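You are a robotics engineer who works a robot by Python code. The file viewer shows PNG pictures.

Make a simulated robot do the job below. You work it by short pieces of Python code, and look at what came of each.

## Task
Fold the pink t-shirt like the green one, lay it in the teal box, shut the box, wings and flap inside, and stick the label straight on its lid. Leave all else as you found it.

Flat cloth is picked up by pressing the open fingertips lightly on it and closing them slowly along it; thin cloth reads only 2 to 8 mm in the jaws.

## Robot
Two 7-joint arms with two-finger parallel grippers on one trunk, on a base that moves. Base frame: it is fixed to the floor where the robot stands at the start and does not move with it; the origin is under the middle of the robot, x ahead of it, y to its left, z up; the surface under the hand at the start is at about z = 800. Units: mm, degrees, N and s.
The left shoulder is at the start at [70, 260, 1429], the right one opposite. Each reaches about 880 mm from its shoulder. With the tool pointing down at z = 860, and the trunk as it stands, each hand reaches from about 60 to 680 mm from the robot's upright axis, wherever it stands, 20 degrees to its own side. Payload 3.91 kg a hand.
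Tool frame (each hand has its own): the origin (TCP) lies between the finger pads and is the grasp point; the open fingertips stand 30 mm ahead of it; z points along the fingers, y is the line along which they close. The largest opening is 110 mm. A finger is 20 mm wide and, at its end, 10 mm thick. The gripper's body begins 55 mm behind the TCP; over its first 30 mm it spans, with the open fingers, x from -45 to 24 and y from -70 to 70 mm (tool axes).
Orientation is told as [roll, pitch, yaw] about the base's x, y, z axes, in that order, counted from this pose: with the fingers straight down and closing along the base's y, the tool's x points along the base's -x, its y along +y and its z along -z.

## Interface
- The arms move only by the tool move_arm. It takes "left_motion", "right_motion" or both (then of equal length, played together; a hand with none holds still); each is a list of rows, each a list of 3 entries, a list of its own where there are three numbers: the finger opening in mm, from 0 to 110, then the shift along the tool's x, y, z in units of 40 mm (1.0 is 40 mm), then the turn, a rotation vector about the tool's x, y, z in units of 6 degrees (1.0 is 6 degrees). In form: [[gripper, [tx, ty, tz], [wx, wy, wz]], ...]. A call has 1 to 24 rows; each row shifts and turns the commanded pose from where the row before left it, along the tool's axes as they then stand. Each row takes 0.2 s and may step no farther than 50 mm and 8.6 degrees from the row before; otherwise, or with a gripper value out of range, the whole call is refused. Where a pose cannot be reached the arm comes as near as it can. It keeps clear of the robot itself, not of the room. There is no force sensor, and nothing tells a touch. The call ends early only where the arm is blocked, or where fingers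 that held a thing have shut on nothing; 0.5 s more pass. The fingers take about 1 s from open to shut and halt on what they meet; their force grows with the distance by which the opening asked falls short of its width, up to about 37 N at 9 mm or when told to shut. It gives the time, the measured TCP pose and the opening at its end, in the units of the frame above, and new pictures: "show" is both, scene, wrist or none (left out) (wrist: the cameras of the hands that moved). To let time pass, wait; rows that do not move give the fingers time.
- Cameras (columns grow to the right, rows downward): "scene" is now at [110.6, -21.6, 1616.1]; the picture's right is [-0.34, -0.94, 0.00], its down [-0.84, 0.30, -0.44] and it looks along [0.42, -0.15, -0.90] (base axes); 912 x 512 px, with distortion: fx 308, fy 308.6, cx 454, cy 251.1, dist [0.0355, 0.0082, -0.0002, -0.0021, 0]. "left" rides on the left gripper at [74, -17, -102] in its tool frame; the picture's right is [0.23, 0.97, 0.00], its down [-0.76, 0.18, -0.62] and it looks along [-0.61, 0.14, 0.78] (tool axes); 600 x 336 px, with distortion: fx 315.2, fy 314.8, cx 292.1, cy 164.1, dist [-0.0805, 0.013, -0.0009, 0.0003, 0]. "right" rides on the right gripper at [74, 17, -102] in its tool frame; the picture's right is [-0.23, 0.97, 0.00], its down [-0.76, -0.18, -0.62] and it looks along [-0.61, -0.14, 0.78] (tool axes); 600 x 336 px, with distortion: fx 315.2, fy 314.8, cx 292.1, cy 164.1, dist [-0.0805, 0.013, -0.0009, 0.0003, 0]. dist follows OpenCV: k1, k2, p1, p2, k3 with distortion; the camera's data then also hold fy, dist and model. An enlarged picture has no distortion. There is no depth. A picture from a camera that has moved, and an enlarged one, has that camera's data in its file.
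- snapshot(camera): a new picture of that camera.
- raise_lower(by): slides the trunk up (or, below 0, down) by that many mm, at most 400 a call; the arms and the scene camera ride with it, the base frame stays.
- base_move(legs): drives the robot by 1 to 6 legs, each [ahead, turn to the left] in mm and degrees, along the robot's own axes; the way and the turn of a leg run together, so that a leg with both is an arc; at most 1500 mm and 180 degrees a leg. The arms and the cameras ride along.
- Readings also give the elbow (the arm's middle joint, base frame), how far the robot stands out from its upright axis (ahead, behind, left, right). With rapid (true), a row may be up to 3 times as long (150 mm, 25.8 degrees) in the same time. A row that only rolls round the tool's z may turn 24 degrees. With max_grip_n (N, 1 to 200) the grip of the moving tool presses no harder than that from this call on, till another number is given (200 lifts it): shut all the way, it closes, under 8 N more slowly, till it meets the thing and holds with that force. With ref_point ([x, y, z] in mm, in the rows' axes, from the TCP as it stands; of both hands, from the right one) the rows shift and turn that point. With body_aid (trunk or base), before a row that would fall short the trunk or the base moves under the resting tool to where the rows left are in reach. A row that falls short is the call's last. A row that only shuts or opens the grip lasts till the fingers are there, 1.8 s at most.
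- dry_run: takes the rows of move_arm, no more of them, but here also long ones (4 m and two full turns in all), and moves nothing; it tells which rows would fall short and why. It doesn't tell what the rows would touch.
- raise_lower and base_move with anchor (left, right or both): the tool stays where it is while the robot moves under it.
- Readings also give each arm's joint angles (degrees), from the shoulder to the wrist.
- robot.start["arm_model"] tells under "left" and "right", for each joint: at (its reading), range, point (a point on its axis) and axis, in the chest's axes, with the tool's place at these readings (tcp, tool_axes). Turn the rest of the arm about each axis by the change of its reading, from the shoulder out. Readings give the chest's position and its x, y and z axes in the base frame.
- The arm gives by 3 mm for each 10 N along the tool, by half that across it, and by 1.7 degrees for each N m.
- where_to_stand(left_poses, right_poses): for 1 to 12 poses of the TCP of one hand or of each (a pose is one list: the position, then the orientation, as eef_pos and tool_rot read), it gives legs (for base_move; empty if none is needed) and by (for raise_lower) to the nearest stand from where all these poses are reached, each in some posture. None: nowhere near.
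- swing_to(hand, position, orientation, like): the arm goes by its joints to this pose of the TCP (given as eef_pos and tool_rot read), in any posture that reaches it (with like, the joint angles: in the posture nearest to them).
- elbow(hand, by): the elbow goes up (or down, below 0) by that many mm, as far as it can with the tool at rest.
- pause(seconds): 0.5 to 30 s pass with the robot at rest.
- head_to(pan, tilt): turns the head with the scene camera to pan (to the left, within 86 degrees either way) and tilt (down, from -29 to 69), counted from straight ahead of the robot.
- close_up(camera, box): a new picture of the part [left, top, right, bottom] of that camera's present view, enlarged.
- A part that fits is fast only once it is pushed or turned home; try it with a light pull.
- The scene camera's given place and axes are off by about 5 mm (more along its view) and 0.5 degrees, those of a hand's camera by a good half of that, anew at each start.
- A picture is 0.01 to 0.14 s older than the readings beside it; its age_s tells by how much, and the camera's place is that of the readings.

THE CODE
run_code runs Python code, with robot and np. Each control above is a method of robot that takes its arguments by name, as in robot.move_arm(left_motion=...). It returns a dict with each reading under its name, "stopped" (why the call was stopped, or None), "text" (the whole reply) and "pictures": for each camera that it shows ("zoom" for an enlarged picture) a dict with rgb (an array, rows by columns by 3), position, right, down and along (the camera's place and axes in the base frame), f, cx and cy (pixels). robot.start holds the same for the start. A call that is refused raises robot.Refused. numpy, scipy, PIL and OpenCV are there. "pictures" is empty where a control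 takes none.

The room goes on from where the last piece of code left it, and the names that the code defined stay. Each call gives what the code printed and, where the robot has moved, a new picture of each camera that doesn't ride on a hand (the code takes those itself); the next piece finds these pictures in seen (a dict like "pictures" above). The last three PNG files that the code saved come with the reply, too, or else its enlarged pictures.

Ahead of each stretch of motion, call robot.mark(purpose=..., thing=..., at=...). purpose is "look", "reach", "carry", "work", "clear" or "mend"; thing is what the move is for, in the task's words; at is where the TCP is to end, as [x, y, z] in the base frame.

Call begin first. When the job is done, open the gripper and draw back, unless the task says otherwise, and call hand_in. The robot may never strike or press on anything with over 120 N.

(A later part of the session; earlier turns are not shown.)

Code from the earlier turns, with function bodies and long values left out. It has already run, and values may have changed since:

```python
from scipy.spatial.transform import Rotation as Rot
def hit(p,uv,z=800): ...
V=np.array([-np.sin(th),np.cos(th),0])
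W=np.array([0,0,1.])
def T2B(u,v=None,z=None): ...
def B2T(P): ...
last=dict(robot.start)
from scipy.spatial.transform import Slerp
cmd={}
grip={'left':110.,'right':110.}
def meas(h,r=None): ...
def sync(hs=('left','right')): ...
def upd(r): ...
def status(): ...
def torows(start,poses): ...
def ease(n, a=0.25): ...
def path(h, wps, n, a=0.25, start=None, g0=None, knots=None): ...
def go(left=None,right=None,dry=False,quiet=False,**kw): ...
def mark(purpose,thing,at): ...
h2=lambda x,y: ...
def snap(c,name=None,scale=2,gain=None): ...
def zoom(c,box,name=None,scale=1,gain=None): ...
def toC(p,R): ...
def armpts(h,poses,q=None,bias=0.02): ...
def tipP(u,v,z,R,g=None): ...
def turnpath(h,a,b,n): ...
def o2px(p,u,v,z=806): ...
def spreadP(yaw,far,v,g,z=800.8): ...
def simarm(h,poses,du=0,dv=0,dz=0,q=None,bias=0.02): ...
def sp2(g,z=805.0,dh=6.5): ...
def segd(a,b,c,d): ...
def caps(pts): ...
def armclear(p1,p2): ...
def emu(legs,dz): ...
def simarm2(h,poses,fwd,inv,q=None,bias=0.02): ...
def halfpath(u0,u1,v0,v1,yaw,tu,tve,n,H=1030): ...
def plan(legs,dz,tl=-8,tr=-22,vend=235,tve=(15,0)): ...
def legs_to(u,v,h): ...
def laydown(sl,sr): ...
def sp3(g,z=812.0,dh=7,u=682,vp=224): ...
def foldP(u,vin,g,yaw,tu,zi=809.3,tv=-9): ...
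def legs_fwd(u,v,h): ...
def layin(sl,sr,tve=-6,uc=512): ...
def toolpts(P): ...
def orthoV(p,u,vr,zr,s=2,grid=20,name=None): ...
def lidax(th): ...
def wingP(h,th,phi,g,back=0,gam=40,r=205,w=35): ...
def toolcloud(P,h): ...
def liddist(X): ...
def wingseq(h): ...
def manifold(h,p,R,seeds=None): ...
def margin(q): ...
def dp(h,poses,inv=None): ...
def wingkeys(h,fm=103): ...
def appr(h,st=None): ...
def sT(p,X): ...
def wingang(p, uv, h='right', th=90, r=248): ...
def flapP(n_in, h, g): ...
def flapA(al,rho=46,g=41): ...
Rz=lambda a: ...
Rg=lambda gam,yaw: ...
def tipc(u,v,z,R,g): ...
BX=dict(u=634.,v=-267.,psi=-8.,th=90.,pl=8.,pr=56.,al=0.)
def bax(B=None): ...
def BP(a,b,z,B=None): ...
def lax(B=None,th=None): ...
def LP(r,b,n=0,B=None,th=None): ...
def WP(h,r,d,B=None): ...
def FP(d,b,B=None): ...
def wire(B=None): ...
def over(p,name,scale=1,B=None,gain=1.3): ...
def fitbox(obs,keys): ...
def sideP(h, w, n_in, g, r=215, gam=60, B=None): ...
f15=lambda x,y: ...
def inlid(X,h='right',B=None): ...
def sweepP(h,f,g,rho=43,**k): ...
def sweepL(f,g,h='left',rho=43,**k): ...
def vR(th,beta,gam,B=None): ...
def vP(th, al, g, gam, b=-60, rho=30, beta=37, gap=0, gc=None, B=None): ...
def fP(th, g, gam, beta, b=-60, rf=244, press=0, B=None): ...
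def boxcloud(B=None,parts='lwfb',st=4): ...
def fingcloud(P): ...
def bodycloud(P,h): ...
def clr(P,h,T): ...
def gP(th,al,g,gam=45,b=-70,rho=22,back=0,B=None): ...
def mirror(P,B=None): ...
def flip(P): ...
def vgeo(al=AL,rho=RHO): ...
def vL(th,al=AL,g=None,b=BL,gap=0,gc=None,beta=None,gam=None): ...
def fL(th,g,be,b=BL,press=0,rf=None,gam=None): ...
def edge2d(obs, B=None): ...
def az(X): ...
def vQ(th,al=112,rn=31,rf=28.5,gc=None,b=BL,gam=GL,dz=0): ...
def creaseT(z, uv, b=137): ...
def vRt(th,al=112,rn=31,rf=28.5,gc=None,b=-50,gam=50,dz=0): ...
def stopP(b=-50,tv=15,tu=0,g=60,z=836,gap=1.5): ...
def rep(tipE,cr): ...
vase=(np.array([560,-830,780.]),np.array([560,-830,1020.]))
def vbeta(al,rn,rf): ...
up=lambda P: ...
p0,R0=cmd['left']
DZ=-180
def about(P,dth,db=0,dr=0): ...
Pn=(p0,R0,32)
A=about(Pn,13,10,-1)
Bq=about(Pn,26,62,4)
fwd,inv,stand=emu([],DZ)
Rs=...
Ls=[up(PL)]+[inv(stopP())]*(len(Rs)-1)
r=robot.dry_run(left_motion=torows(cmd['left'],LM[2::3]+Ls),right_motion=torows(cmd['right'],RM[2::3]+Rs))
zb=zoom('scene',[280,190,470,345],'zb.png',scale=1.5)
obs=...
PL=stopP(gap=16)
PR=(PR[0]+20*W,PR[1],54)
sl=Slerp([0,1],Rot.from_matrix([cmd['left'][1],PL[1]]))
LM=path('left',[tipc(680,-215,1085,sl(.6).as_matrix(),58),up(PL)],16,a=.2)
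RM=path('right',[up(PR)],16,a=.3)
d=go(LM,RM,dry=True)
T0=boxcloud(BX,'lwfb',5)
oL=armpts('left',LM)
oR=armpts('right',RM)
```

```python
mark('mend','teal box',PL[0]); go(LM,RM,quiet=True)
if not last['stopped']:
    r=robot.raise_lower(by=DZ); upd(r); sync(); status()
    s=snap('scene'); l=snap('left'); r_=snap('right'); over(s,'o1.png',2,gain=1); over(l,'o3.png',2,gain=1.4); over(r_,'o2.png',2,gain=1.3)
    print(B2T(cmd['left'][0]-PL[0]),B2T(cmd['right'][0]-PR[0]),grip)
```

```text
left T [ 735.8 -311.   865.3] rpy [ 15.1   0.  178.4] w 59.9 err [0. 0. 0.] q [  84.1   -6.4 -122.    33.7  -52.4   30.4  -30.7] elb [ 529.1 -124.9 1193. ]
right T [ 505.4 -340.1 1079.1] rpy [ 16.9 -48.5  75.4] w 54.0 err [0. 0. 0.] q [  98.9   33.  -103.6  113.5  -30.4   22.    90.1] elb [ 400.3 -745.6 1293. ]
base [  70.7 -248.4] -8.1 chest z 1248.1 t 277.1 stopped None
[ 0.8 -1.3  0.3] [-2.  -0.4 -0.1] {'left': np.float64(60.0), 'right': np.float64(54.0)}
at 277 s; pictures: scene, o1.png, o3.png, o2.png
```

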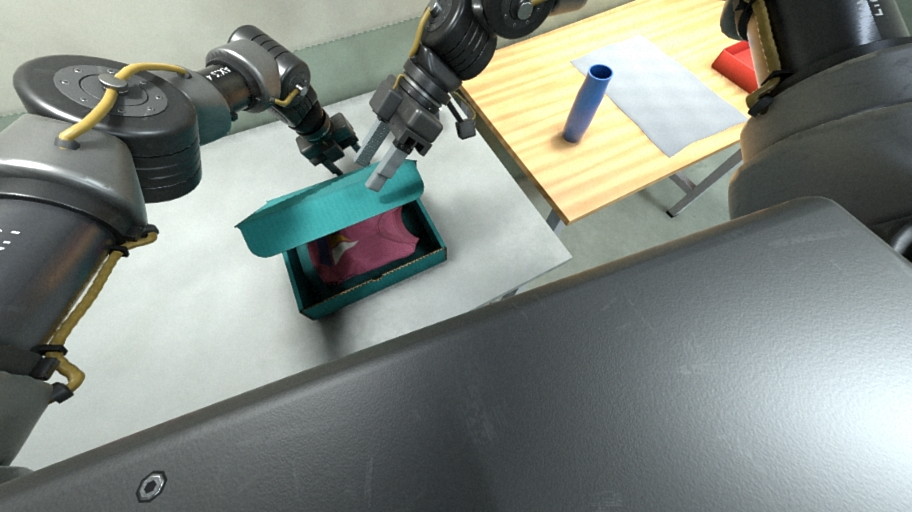

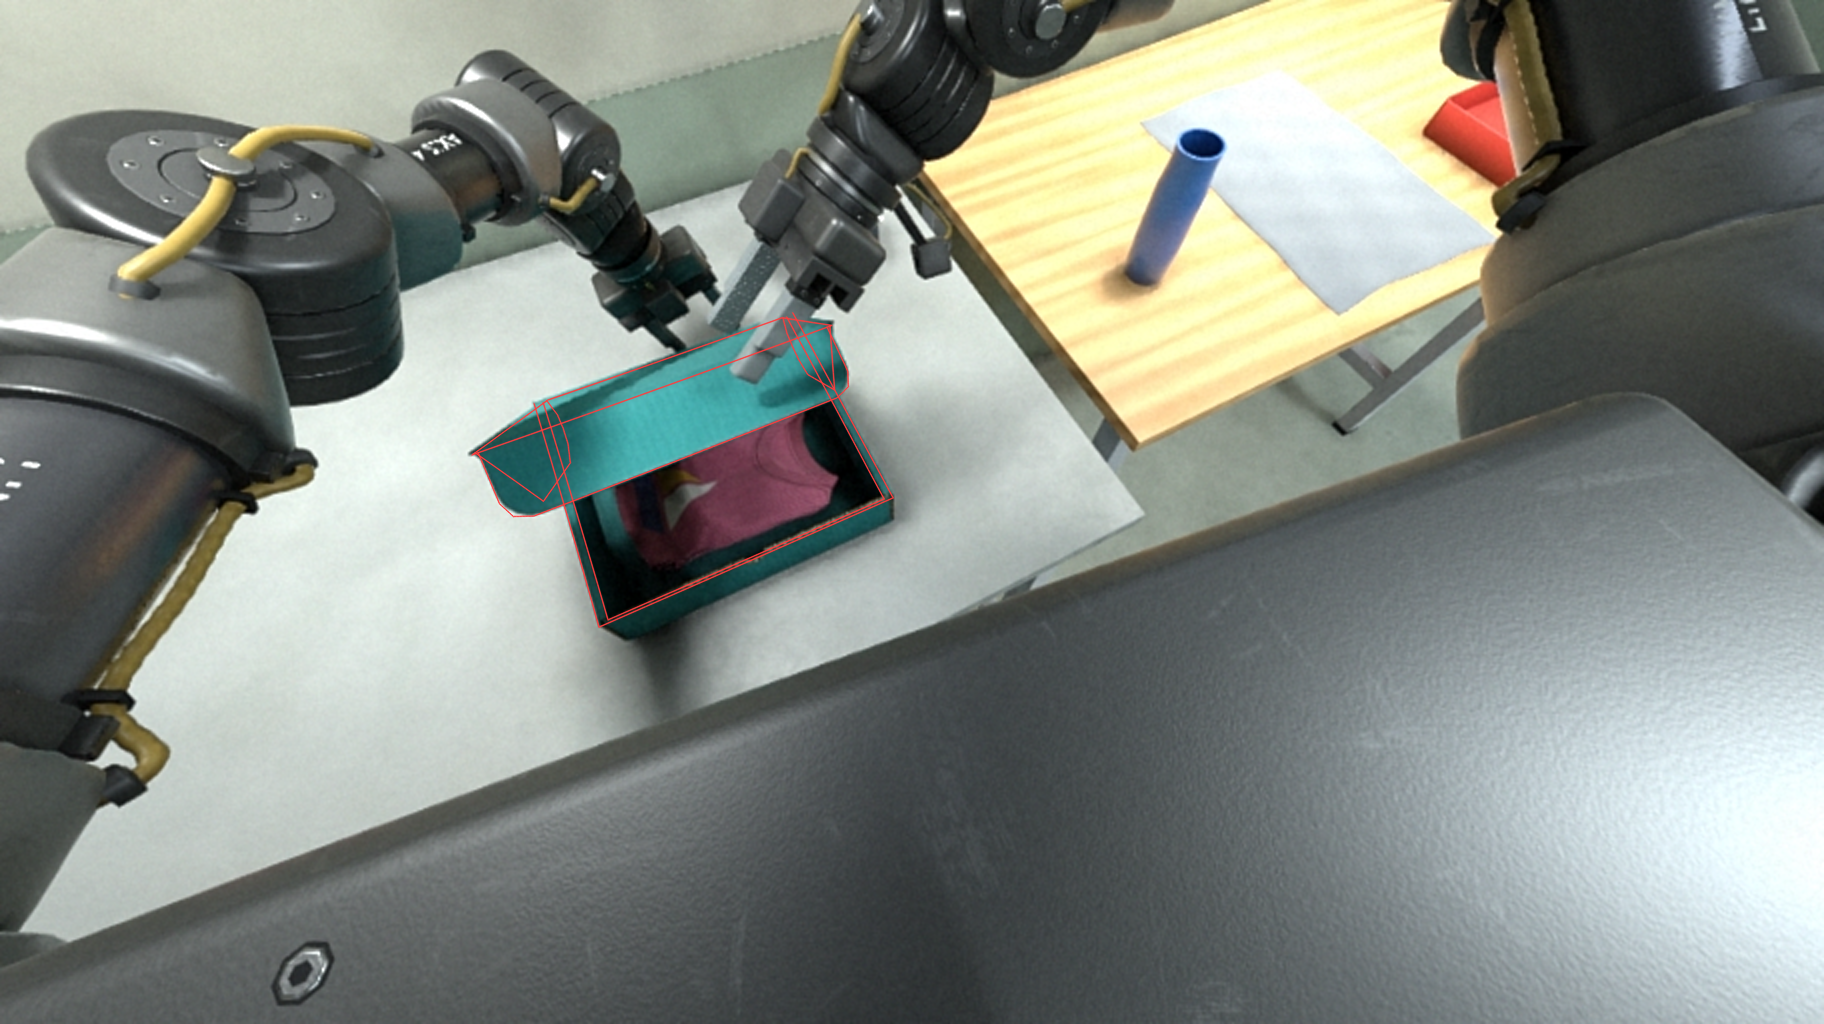

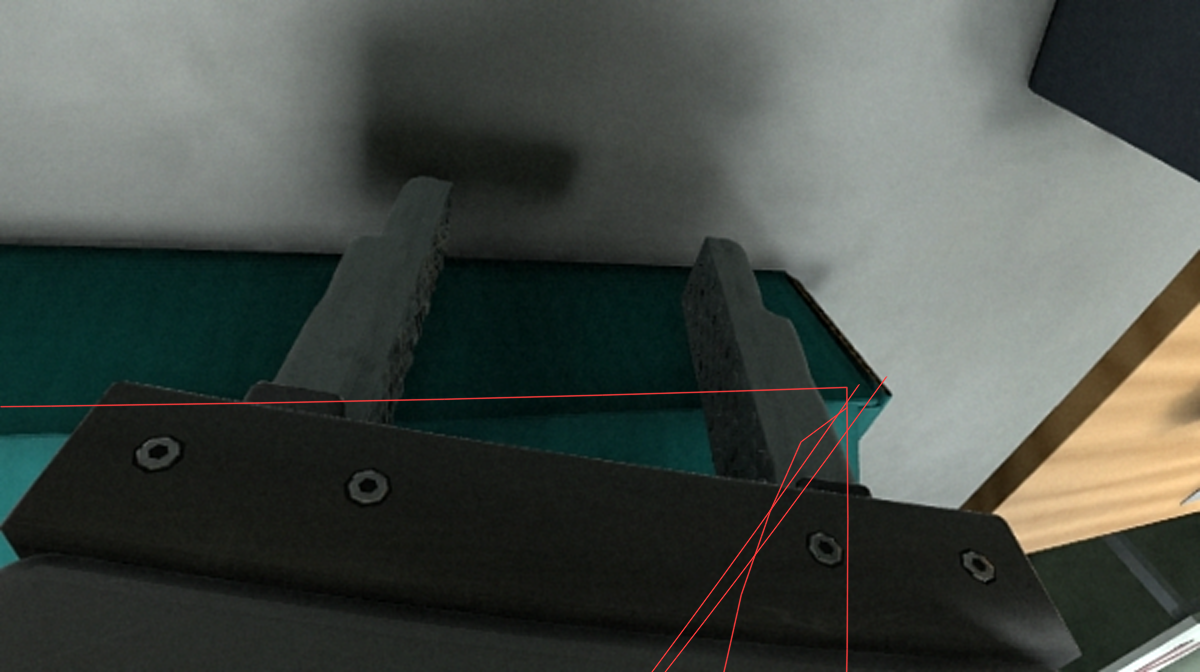

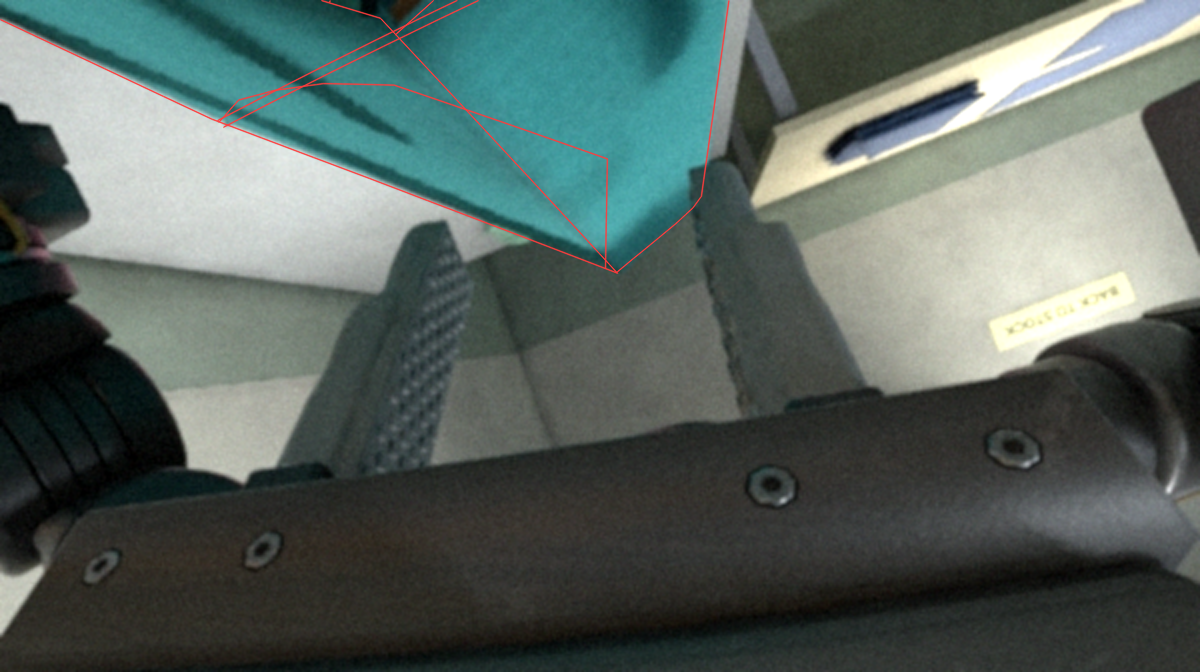

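```python
o,bu,bv=bax()
for uv in[(100,247),(500,260),(786,271)]:
    X=hit(l,h2(*uv),800); print(((X-o)@bu).round(1),((X-o)@bv).round(1))
X=hit(l,h2(889,395),860); print('top corner',((X-o)@bu).round(1),((X-o)@bv).round(1))
B0=dict(BX); BX.update(u=674.,psi=0.0)
PL1=stopP(b=-15,g=80,gap=0); VB=-40
Rs=[vRt(43,62,33,31,b=VB)]+[vRt(t,a,33,31,b=VB) for t,a in[(35,76),(28,90),(20,108),(14,110),(9.5,110)]]+[flip(fP(t,36,50,be,b=VB,rf=243)) for t,be in[(8,48),(6,60),(3,72),(0,82)]]
r=robot.dry_run(left_motion=torows(cmd['left'],[PL1]*len(Rs)),right_motion=torows(cmd['right'],Rs)); print(r['text'])
oR=armpts('right',Rs); oL=armpts('left',[PL1]); print([x[0].round().tolist() for x in oR[::3]],[armclear(oL[0][2],x[2]) for x in oR],[round(min(segd(a,b,*vase)-r-35 for a,b,r in caps(x[2]))) for x in oR]); print(oR[5][2].round())
B1=dict(BX); BX.update(B0)
```

```text
-2.7 66.4
-1.5 -42.6
-0.1 -150.1
top corner -4.4 -157.2
every row is in reach
[[96.0, 32.0, -103.0, 118.0, -30.0, 17.0, 90.0], [63.0, 40.0, -103.0, 137.0, -10.0, -37.0, 23.0], [54.0, 40.0, -100.0, 132.0, -8.0, -34.0, 16.0], [63.0, 36.0, -100.0, 123.0, -26.0, -16.0, 51.0]] [156, 188, 214, 234, 243, 249, 239, 230, 222, 214] [212, 191, 159, 143, 173, 201, 161, 144, 137, 133]
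[[ 108. -447. 1248.]
 [  98. -519. 1248.]
 [ 144. -602. 1186.]
 [ 264. -774. 1022.]
 [ 298. -545.  985.]
 [ 311. -469.  987.]
 [ 337. -427.  963.]
 [ 401. -323.  905.]]
at 277 s; pictures: scene
```

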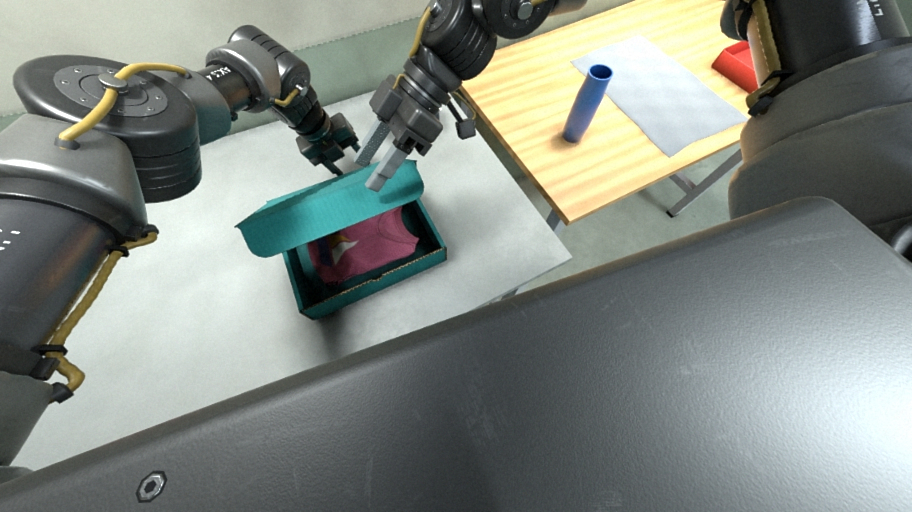

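```python
La=stopP(b=-17,g=80,gap=2)
BX.update(u=682.,psi=0.0)
PL1=stopP(b=-15,g=80,gap=-3)
PR1=vRt(43,62,33,31,b=VB,gc=55); PR1=(PR1[0]+12*W,PR1[1],55)
LM=path('left',[La,PL1],12,a=.25,knots=[.5,1]); RM=path('right',[(cmd['right'][0]+6*V,None,55),PR1],12,a=.25,knots=[.45,1])
d=go(LM,RM,dry=True)
if 'every row' in d['text']:
    mark('work','teal box',PL1[0]); go(LM,RM)
    zb=zoom('scene',[215,140,465,335],'zb.png',scale=1.5); l=snap('left'); r_=snap('right'); over(zb,'o1.png',1.5,gain=1.2); over(r_,'o2.png',2,gain=1.3)
```

```text
DRY {'left': (np.float64(9.4), np.float64(0.3)), 'right': (np.float64(6.5), np.float64(0.3))} every row is in reach
left T [ 691.  -274.3  865.2] rpy [  14.8   -0.1 -179.9] w 79.9 err [ 0.5 -0.4  0.2] q [  85.6    8.1 -111.7   63.   -54.3   12.1  -22.6] elb [ 549.6  -34.  1207. ]
right T [ 483.  -322.8 1070.4] rpy [ 17.  -48.5  77.2] w 54.0 err [ 0.3  0.5 -0.2] q [  97.5   31.5 -103.   116.8  -30.3   18.6   90.8] elb [ 406.9 -738.1 1285. ]
base [  70.7 -248.4] -8.1 chest z 1248.0 t 279.8 stopped None
at 280 s; pictures: scene, zb.png, o1.png, o2.png
```

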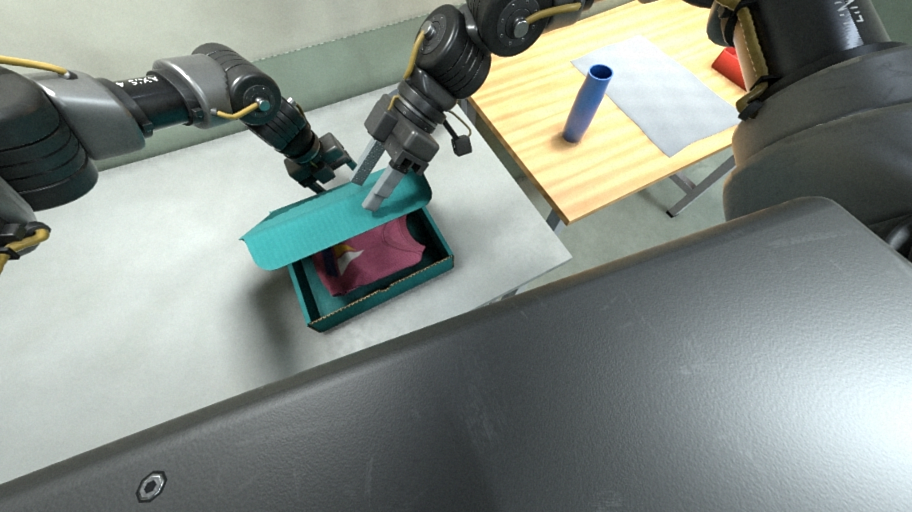

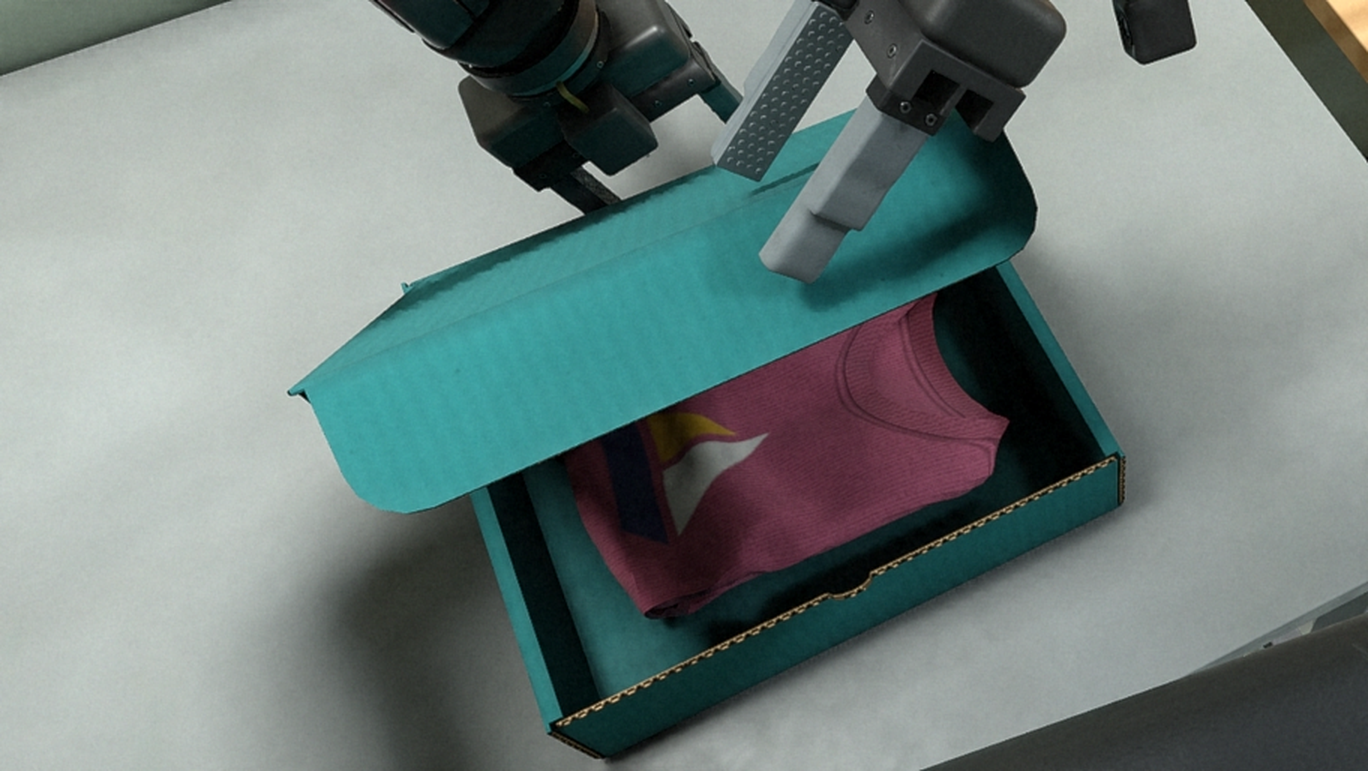

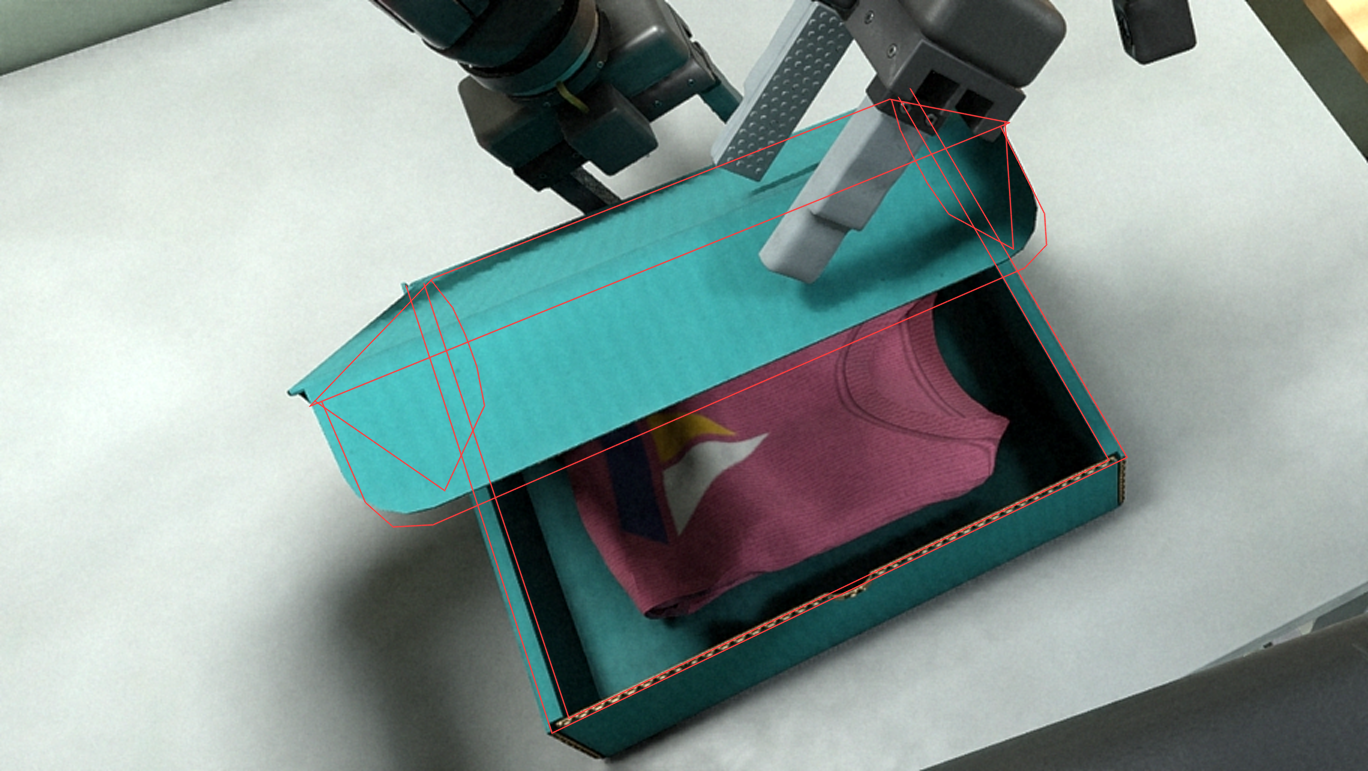

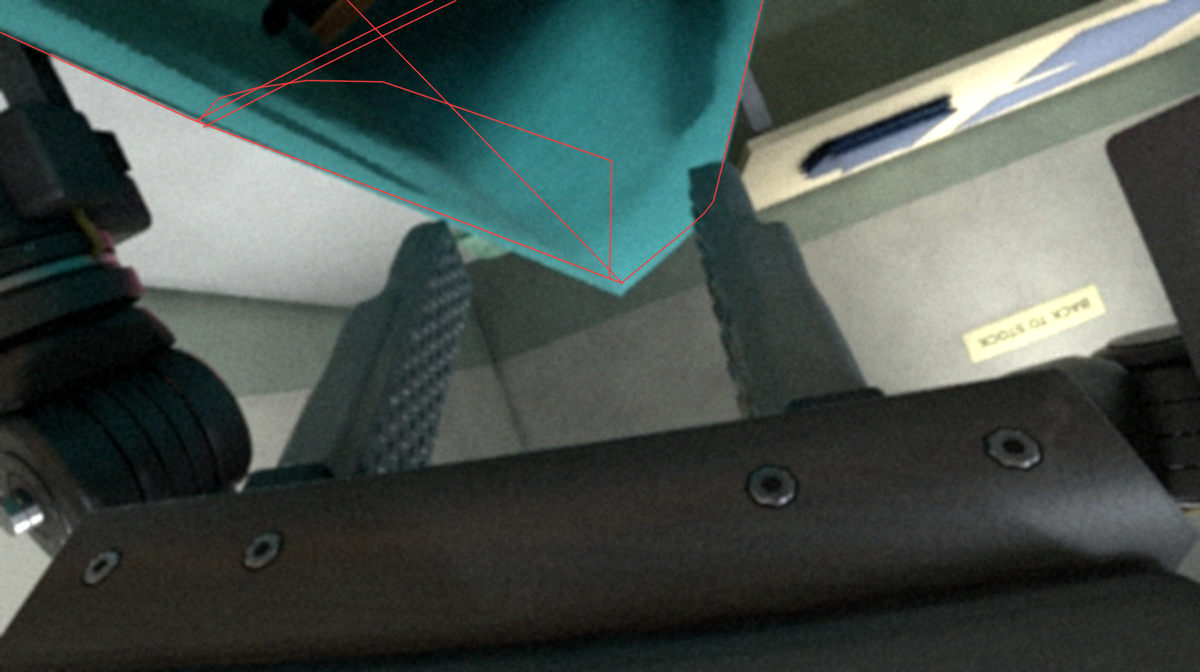

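```python
obs=[(zb,f15(403,284),lambda B:BP(2,151.5,860,B)),(zb,f15(1124,455),lambda B:BP(-276,-151.5,859,B)),(zb,f15(548,731),lambda B:BP(-276,151.5,859,B)),
 (zb,f15(290,391),lambda B:LP(274,139,0,B)),(r_,h2(621,294),lambda B:LP(274,139,-1,B)),(zb,f15(408,512),lambda B:FP(57,113,B))]
fitbox(obs,['u','v','psi','th']); 
def tipline(B):
    return [FP(57,b,B) for b in(-116,116)]
te,e=edge2d([(zb,f15(700,393)),(r_,h2(744,75))]); cr=az(LP(274,0,0)); f=te-cr; print('flap len',np.linalg.norm(f),'alpha',BX['th']-np.degrees(np.arctan2(f[1],-f[0]))+1.5)
T2=BX['th']; A0=62
s_=np.clip(ease(18,.2),0,1)
def Vr(th,al,extra=0):
    k=np.clip((al-A0)/48,0,1); g=vRt(th,al,33,31)[2]; return vRt(th,al,33,31,b=VB,dz=-2.5*k-extra,gc=g-1.5*k)
RS=[Vr(T2+(15-T2)*s,A0+(110-A0)*np.clip((s-.08)/.85,0,1)) for s in s_]
P=Vr(T2,A0); RS=[(P[0]+7*W,P[1],P[2]),(P[0]+2*W,P[1],P[2])]+RS
print([round(x[2],1) for x in RS])
d=go(None,RS,dry=True)
if 'every row' in d['text']:
    mark('work','flap of the teal box',RS[-1][0]); go(None,RS); BX['th']=15; BX['al']=110
    zb=zoom('scene',[255,160,475,345]); l=snap('left'); r_=snap('right'); over(zb,'o1.png',1.5,gain=1.2); over(r_,'o2.png',2,gain=1.3)
```

```text
{'u': 682.6, 'v': -264.9, 'psi': -0.1, 'th': 44.1, 'pl': 106.5, 'pr': 102.5, 'al': 60.7} [1.2 1.9 1.3 1.4 2.8 5. ]
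flap len 58.2011845720114 alpha 62.697379753877144
[np.float64(56.4), np.float64(56.4), np.float64(56.4), np.float64(56.4), np.float64(55.9), np.float64(54.8), np.float64(53.6), np.float64(52.3), np.float64(51.0), np.float64(49.6), np.float64(48.2), np.float64(46.8), np.float64(45.3), np.float64(43.7), np.float64(42.1), np.float64(40.5), np.float64(38.8), np.float64(37.7), np.float64(37.7), np.float64(37.7)]
DRY {'right': (np.float64(10.2), np.float64(3.9))} every row is in reach
left T [ 692.5 -274.   865.6] rpy [  14.8    0.1 -179.7] w 79.5 err [ 2.  -0.1  0.6] q [  85.5    8.1 -111.8   62.7  -54.2   12.   -22.6] elb [ 549.6  -34.  1208. ]
right T [ 415.2 -322.2  929.4] rpy [-54.2 -34.7 129. ] w 38.9 err [-2.7 -1.2 -1. ] q [  57.4   40.  -105.   133.9    1.3  -36.3    6.3] elb [ 320.3 -774.  1075. ]
base [  70.7 -248.4] -8.1 chest z 1248.6 t 284.2 stopped None
at 284 s; pictures: scene, o1.png, o2.png
```

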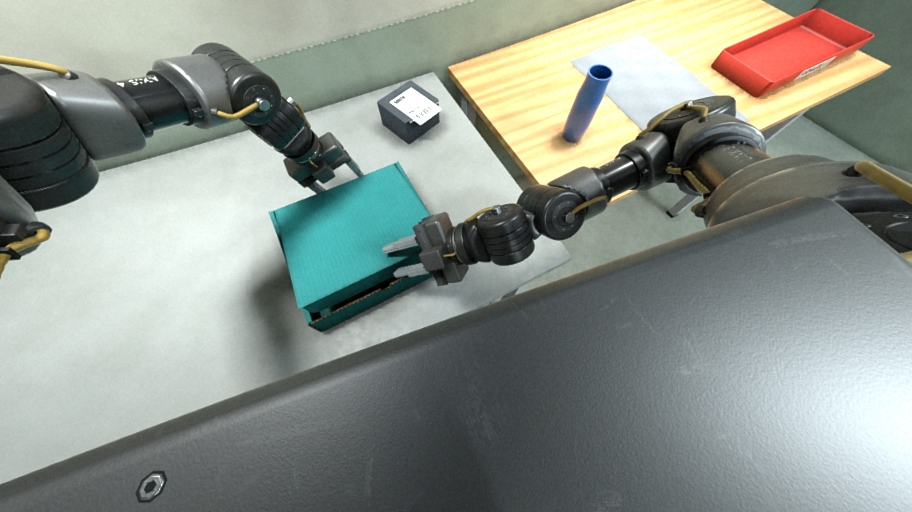

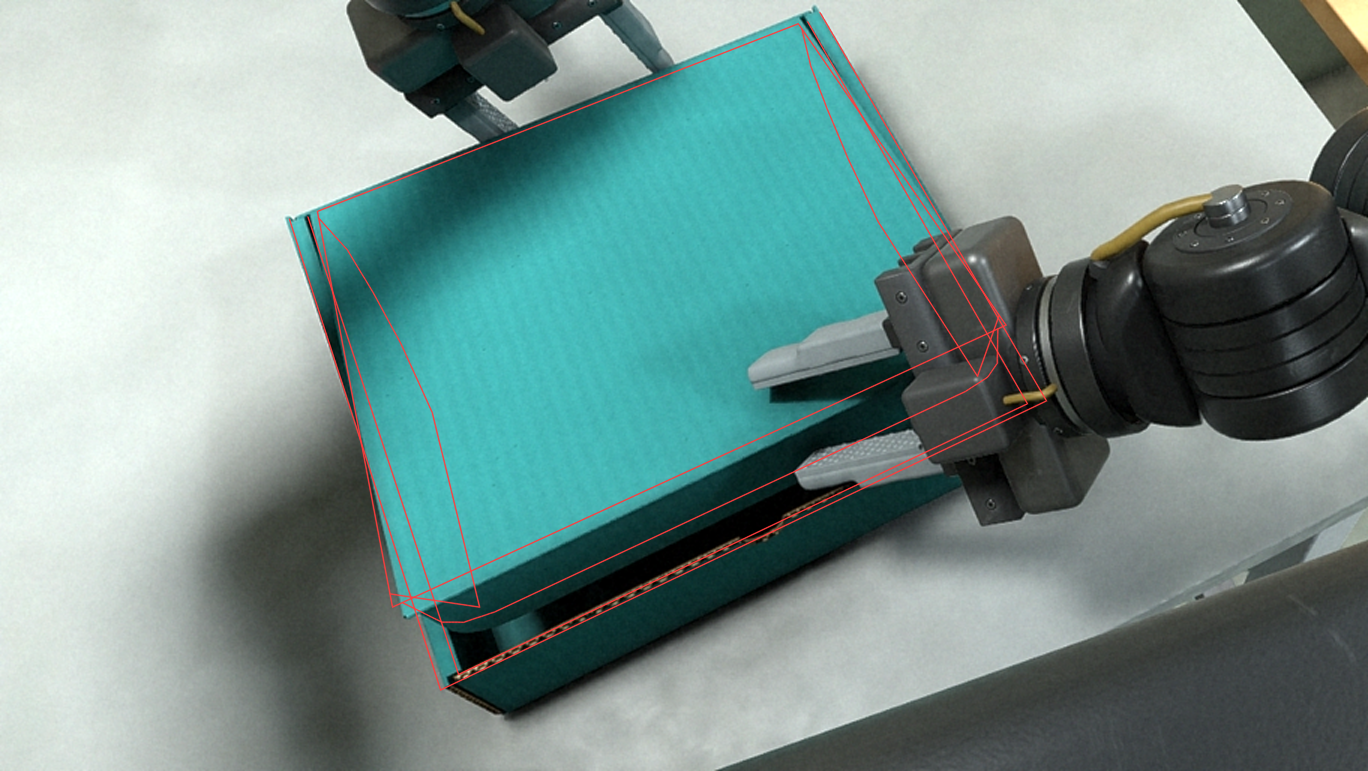

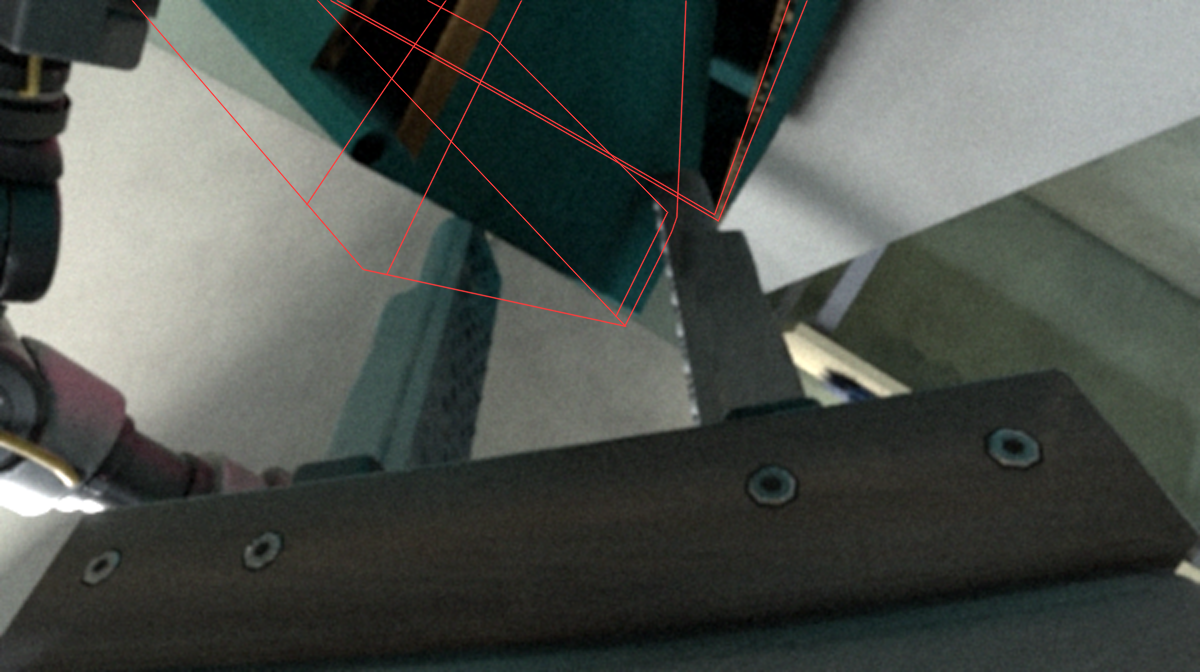

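```python
z1=zoom('scene',[290,265,400,340],'z1.png',gain=1.8,scale=1.5)
fitbox([(zb,f15(286,218),lambda B:BP(2,151.5,860,B)),(zb,f15(816,7),lambda B:BP(2,-151.5,860,B)),(zb,f15(447,685),lambda B:BP(-276,151.5,859,B)),
        (zb,f15(404,617),lambda B:LP(274,139,0,B)),(r_,h2(370,150),lambda B:LP(274,-139,0,B)),(r_,h2(640,314),lambda B:LP(274,139,0,B))],['u','v','psi','th'])
te,e=edge2d([(zb,f15(660,549)),(r_,h2(712,30))]); cr=az(LP(274,0,0)); f=te-cr; print('tip',te,'flap len',np.linalg.norm(f),'alpha',BX['th']-np.degrees(np.arctan2(f[1],-f[0]))+1.5)
wl,e=edge2d([(zb,f15(600,608)),(r_,h2(775,45))]); print('front wall top',wl)
p,R=meas('right'); g=last['right_gripper_width']; print([inlid(p+R@[10,y,30]) for y in(g/2,-g/2)])
```

```text
{'u': 684.5, 'v': -264.2, 'psi': 0.6, 'th': 13.1, 'pl': 106.5, 'pr': 102.5, 'al': 110} [0.9 0.3 0.7 0.4 0.7 1.3]
tip [-266.1   10.2] flap len 52.08057080913344 alpha 105.3767686393943
front wall top [-277.4    5.8]
[array([267.7, -98.5,  25.2]), array([245.4, -98.5,  -6.6])]
at 285 s; pictures: z1.png
```

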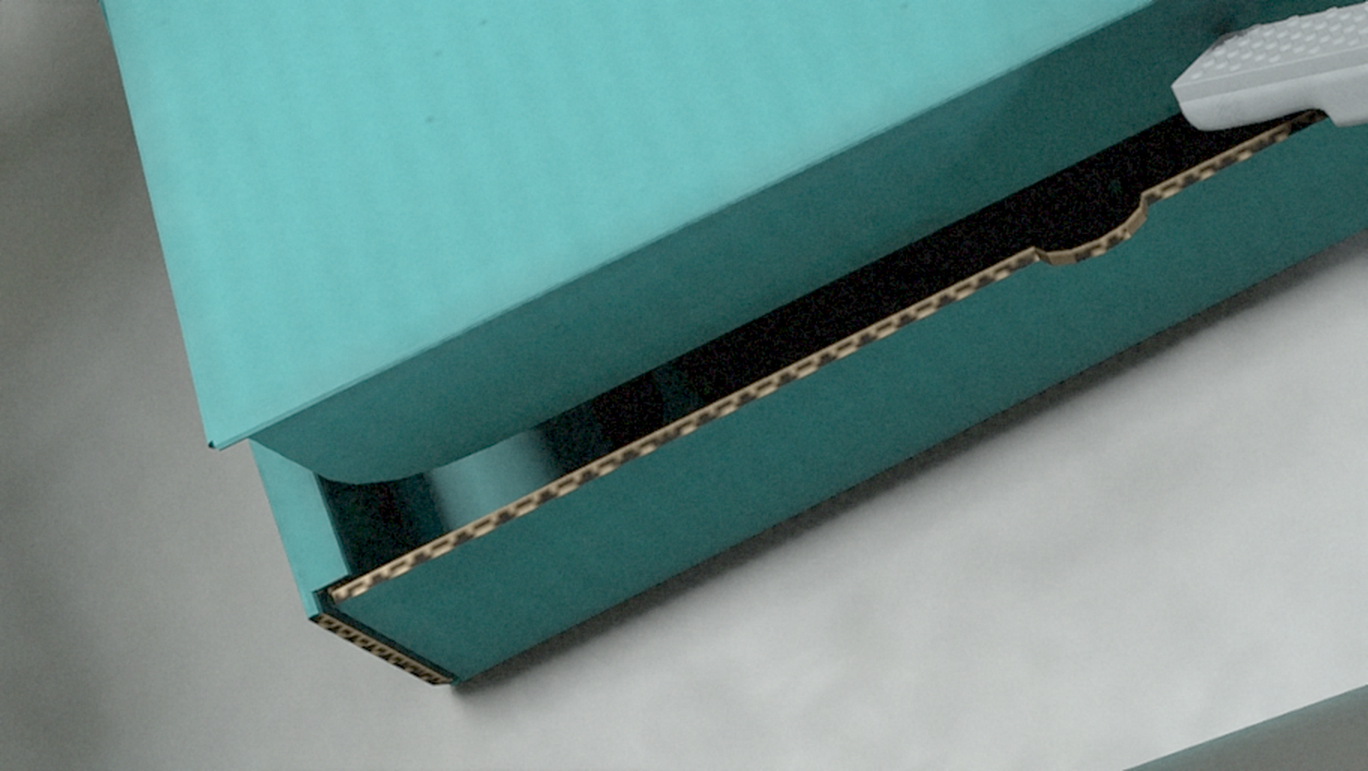

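```python
Pn=(cmd['right'][0],cmd['right'][1],grip['right'])
RI=[about(Pn,dt) for dt in(-0.8,-2.2,-3.6,-4.7)]
RI+=[flip(fP(t,g,50,be,b=VB,rf=246)) for t,be,g in[(8.7,41,38),(7.4,49,38),(6,57,38),(4.6,65,39),(3.2,72,41),(1.9,78,43),(0.9,82,44),(0.3,84,44)]]
Tb=boxcloud(BX,'b',2); print([clr(P,'right',Tb) for P in RI]); print([np.linalg.norm(a[0]-b[0]).round(1) for a,b in zip(RI[1:],RI)])
d=go(None,RI,dry=True)
if 'every row' in d['text']:
    mark('work','lid of the teal box',RI[-1][0]); go(None,RI); BX['th']=0.3; BX['al']=90
    zb=zoom('scene',[255,160,475,345],'zb.png',scale=1.5); l=snap('left'); r_=snap('right','r.png',gain=1.4); over(zb,'o1.png',1.5,gain=1.2)
```

```text
[(46, 31), (41, 24), (37, 17), (34, 12), (39, 11), (40, 11), (40, 11), (39, 10), (38, 11), (37, 13), (36, 14), (34, 14)]
[np.float64(6.8), np.float64(6.8), np.float64(5.3), np.float64(4.2), np.float64(1.9), np.float64(2.6), np.float64(3.0), np.float64(3.7), np.float64(3.7), np.float64(3.1), np.float64(2.0)]
DRY {'right': (np.float64(6.8), np.float64(6.8))} every row is in reach
left T [ 690.9 -274.5  864.5] rpy [  14.8   -0.2 -179.9] w 79.9 err [ 0.4 -0.5 -0.5] q [  85.5    8.1 -111.8   62.9  -54.3   12.1  -22.6] elb [ 549.6  -34.  1207. ]
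right T [ 414.7 -324.3  886.9] rpy [ -8.9 -49.9  97.5] w 42.5 err [ 0.1 -0.6 -0.5] q [  70.3   34.6 -109.1  122.   -20.8  -12.3   54.1] elb [ 374.  -751.9 1128. ]
base [  70.7 -248.4] -8.1 chest z 1247.9 t 287.3 stopped None
at 287 s; pictures: scene, zb.png, r.png, o1.png
```

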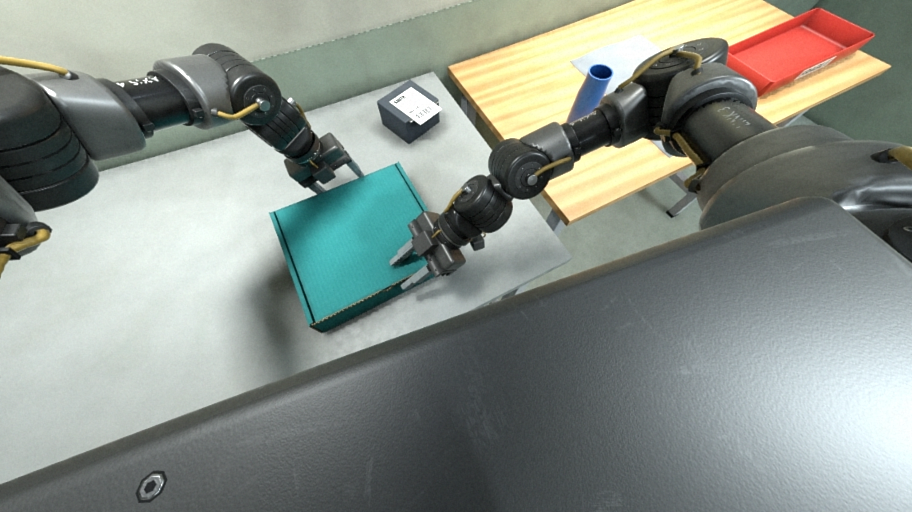

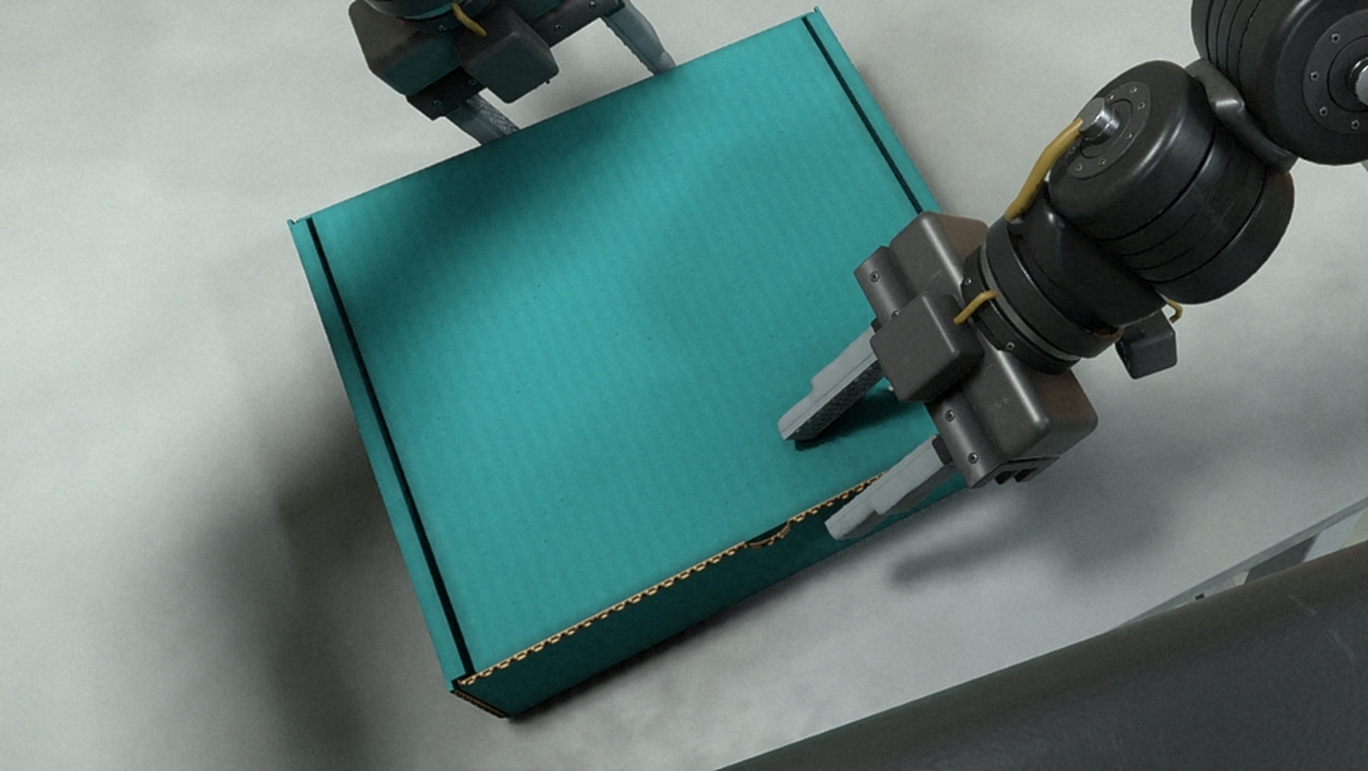

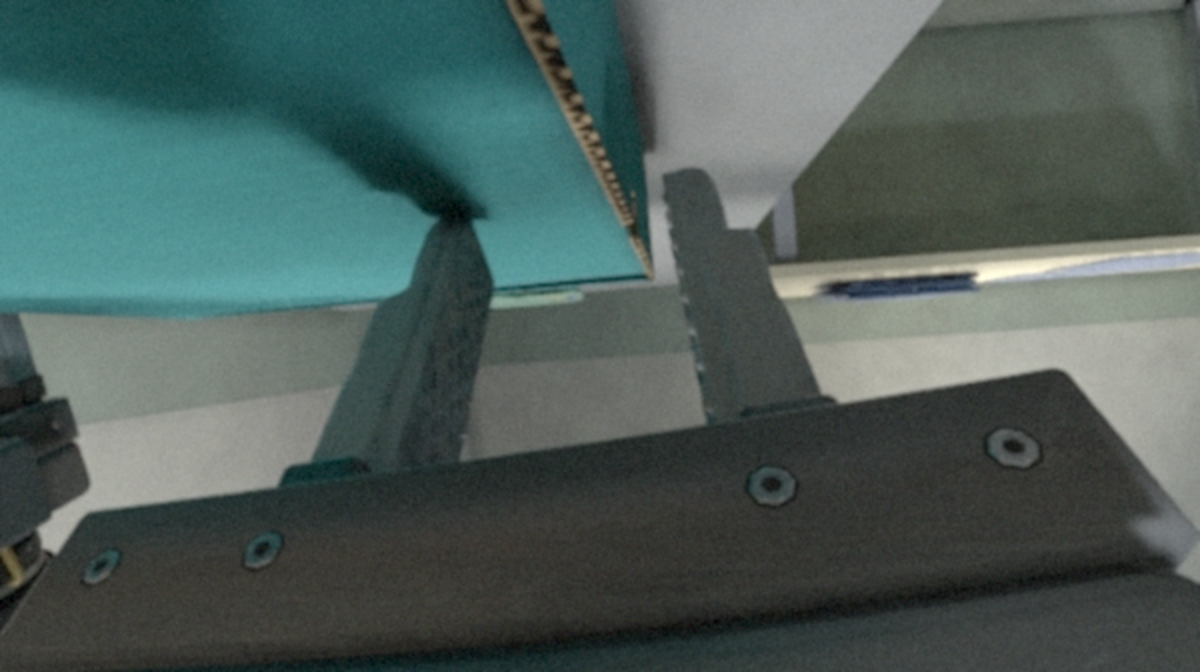

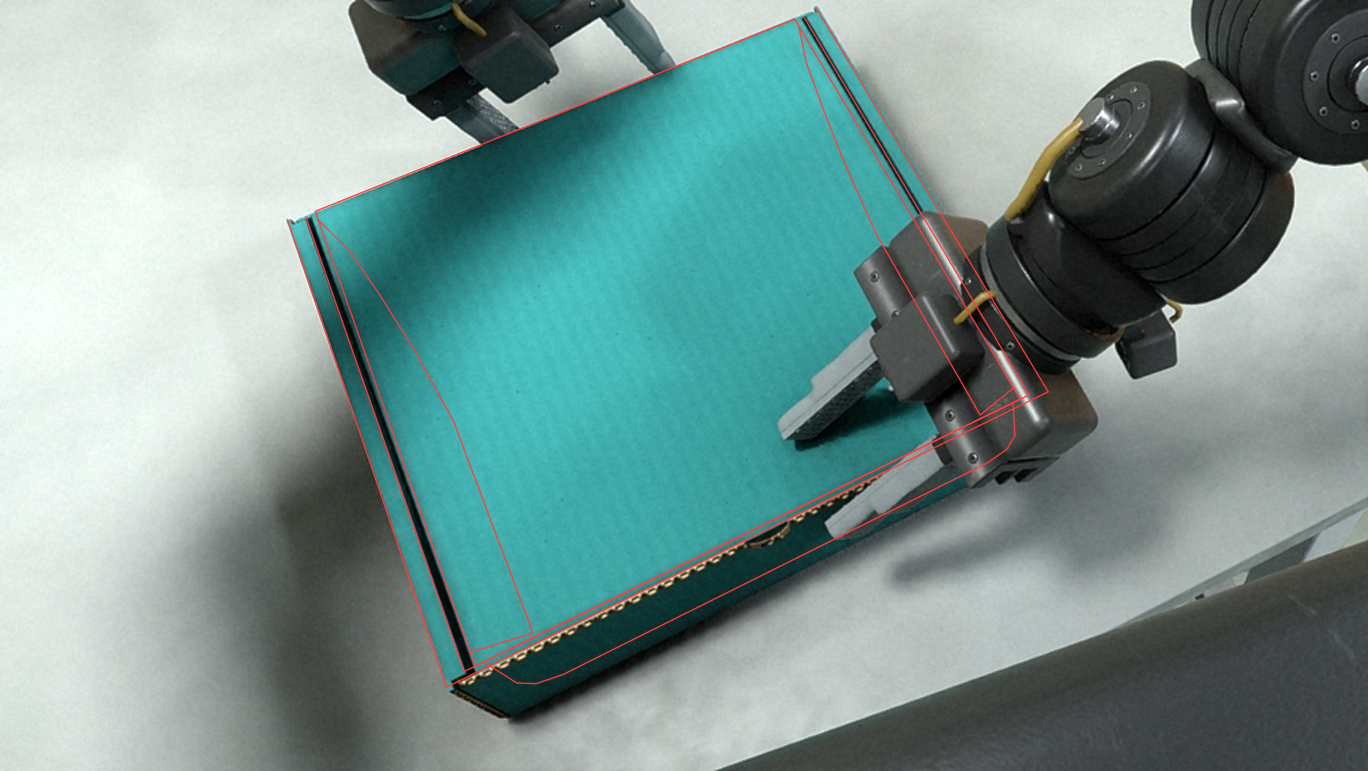

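```python
z1=zoom('scene',[290,265,400,340],'z1.png',gain=1.5)
LABs2=zoom('scene',[365,70,455,150],'lab_s.png',scale=1.5,gain=0.95)
l=snap('left','l.png')
```

```text
at 287 s; pictures: z1.png, lab_s.png, l.png
```

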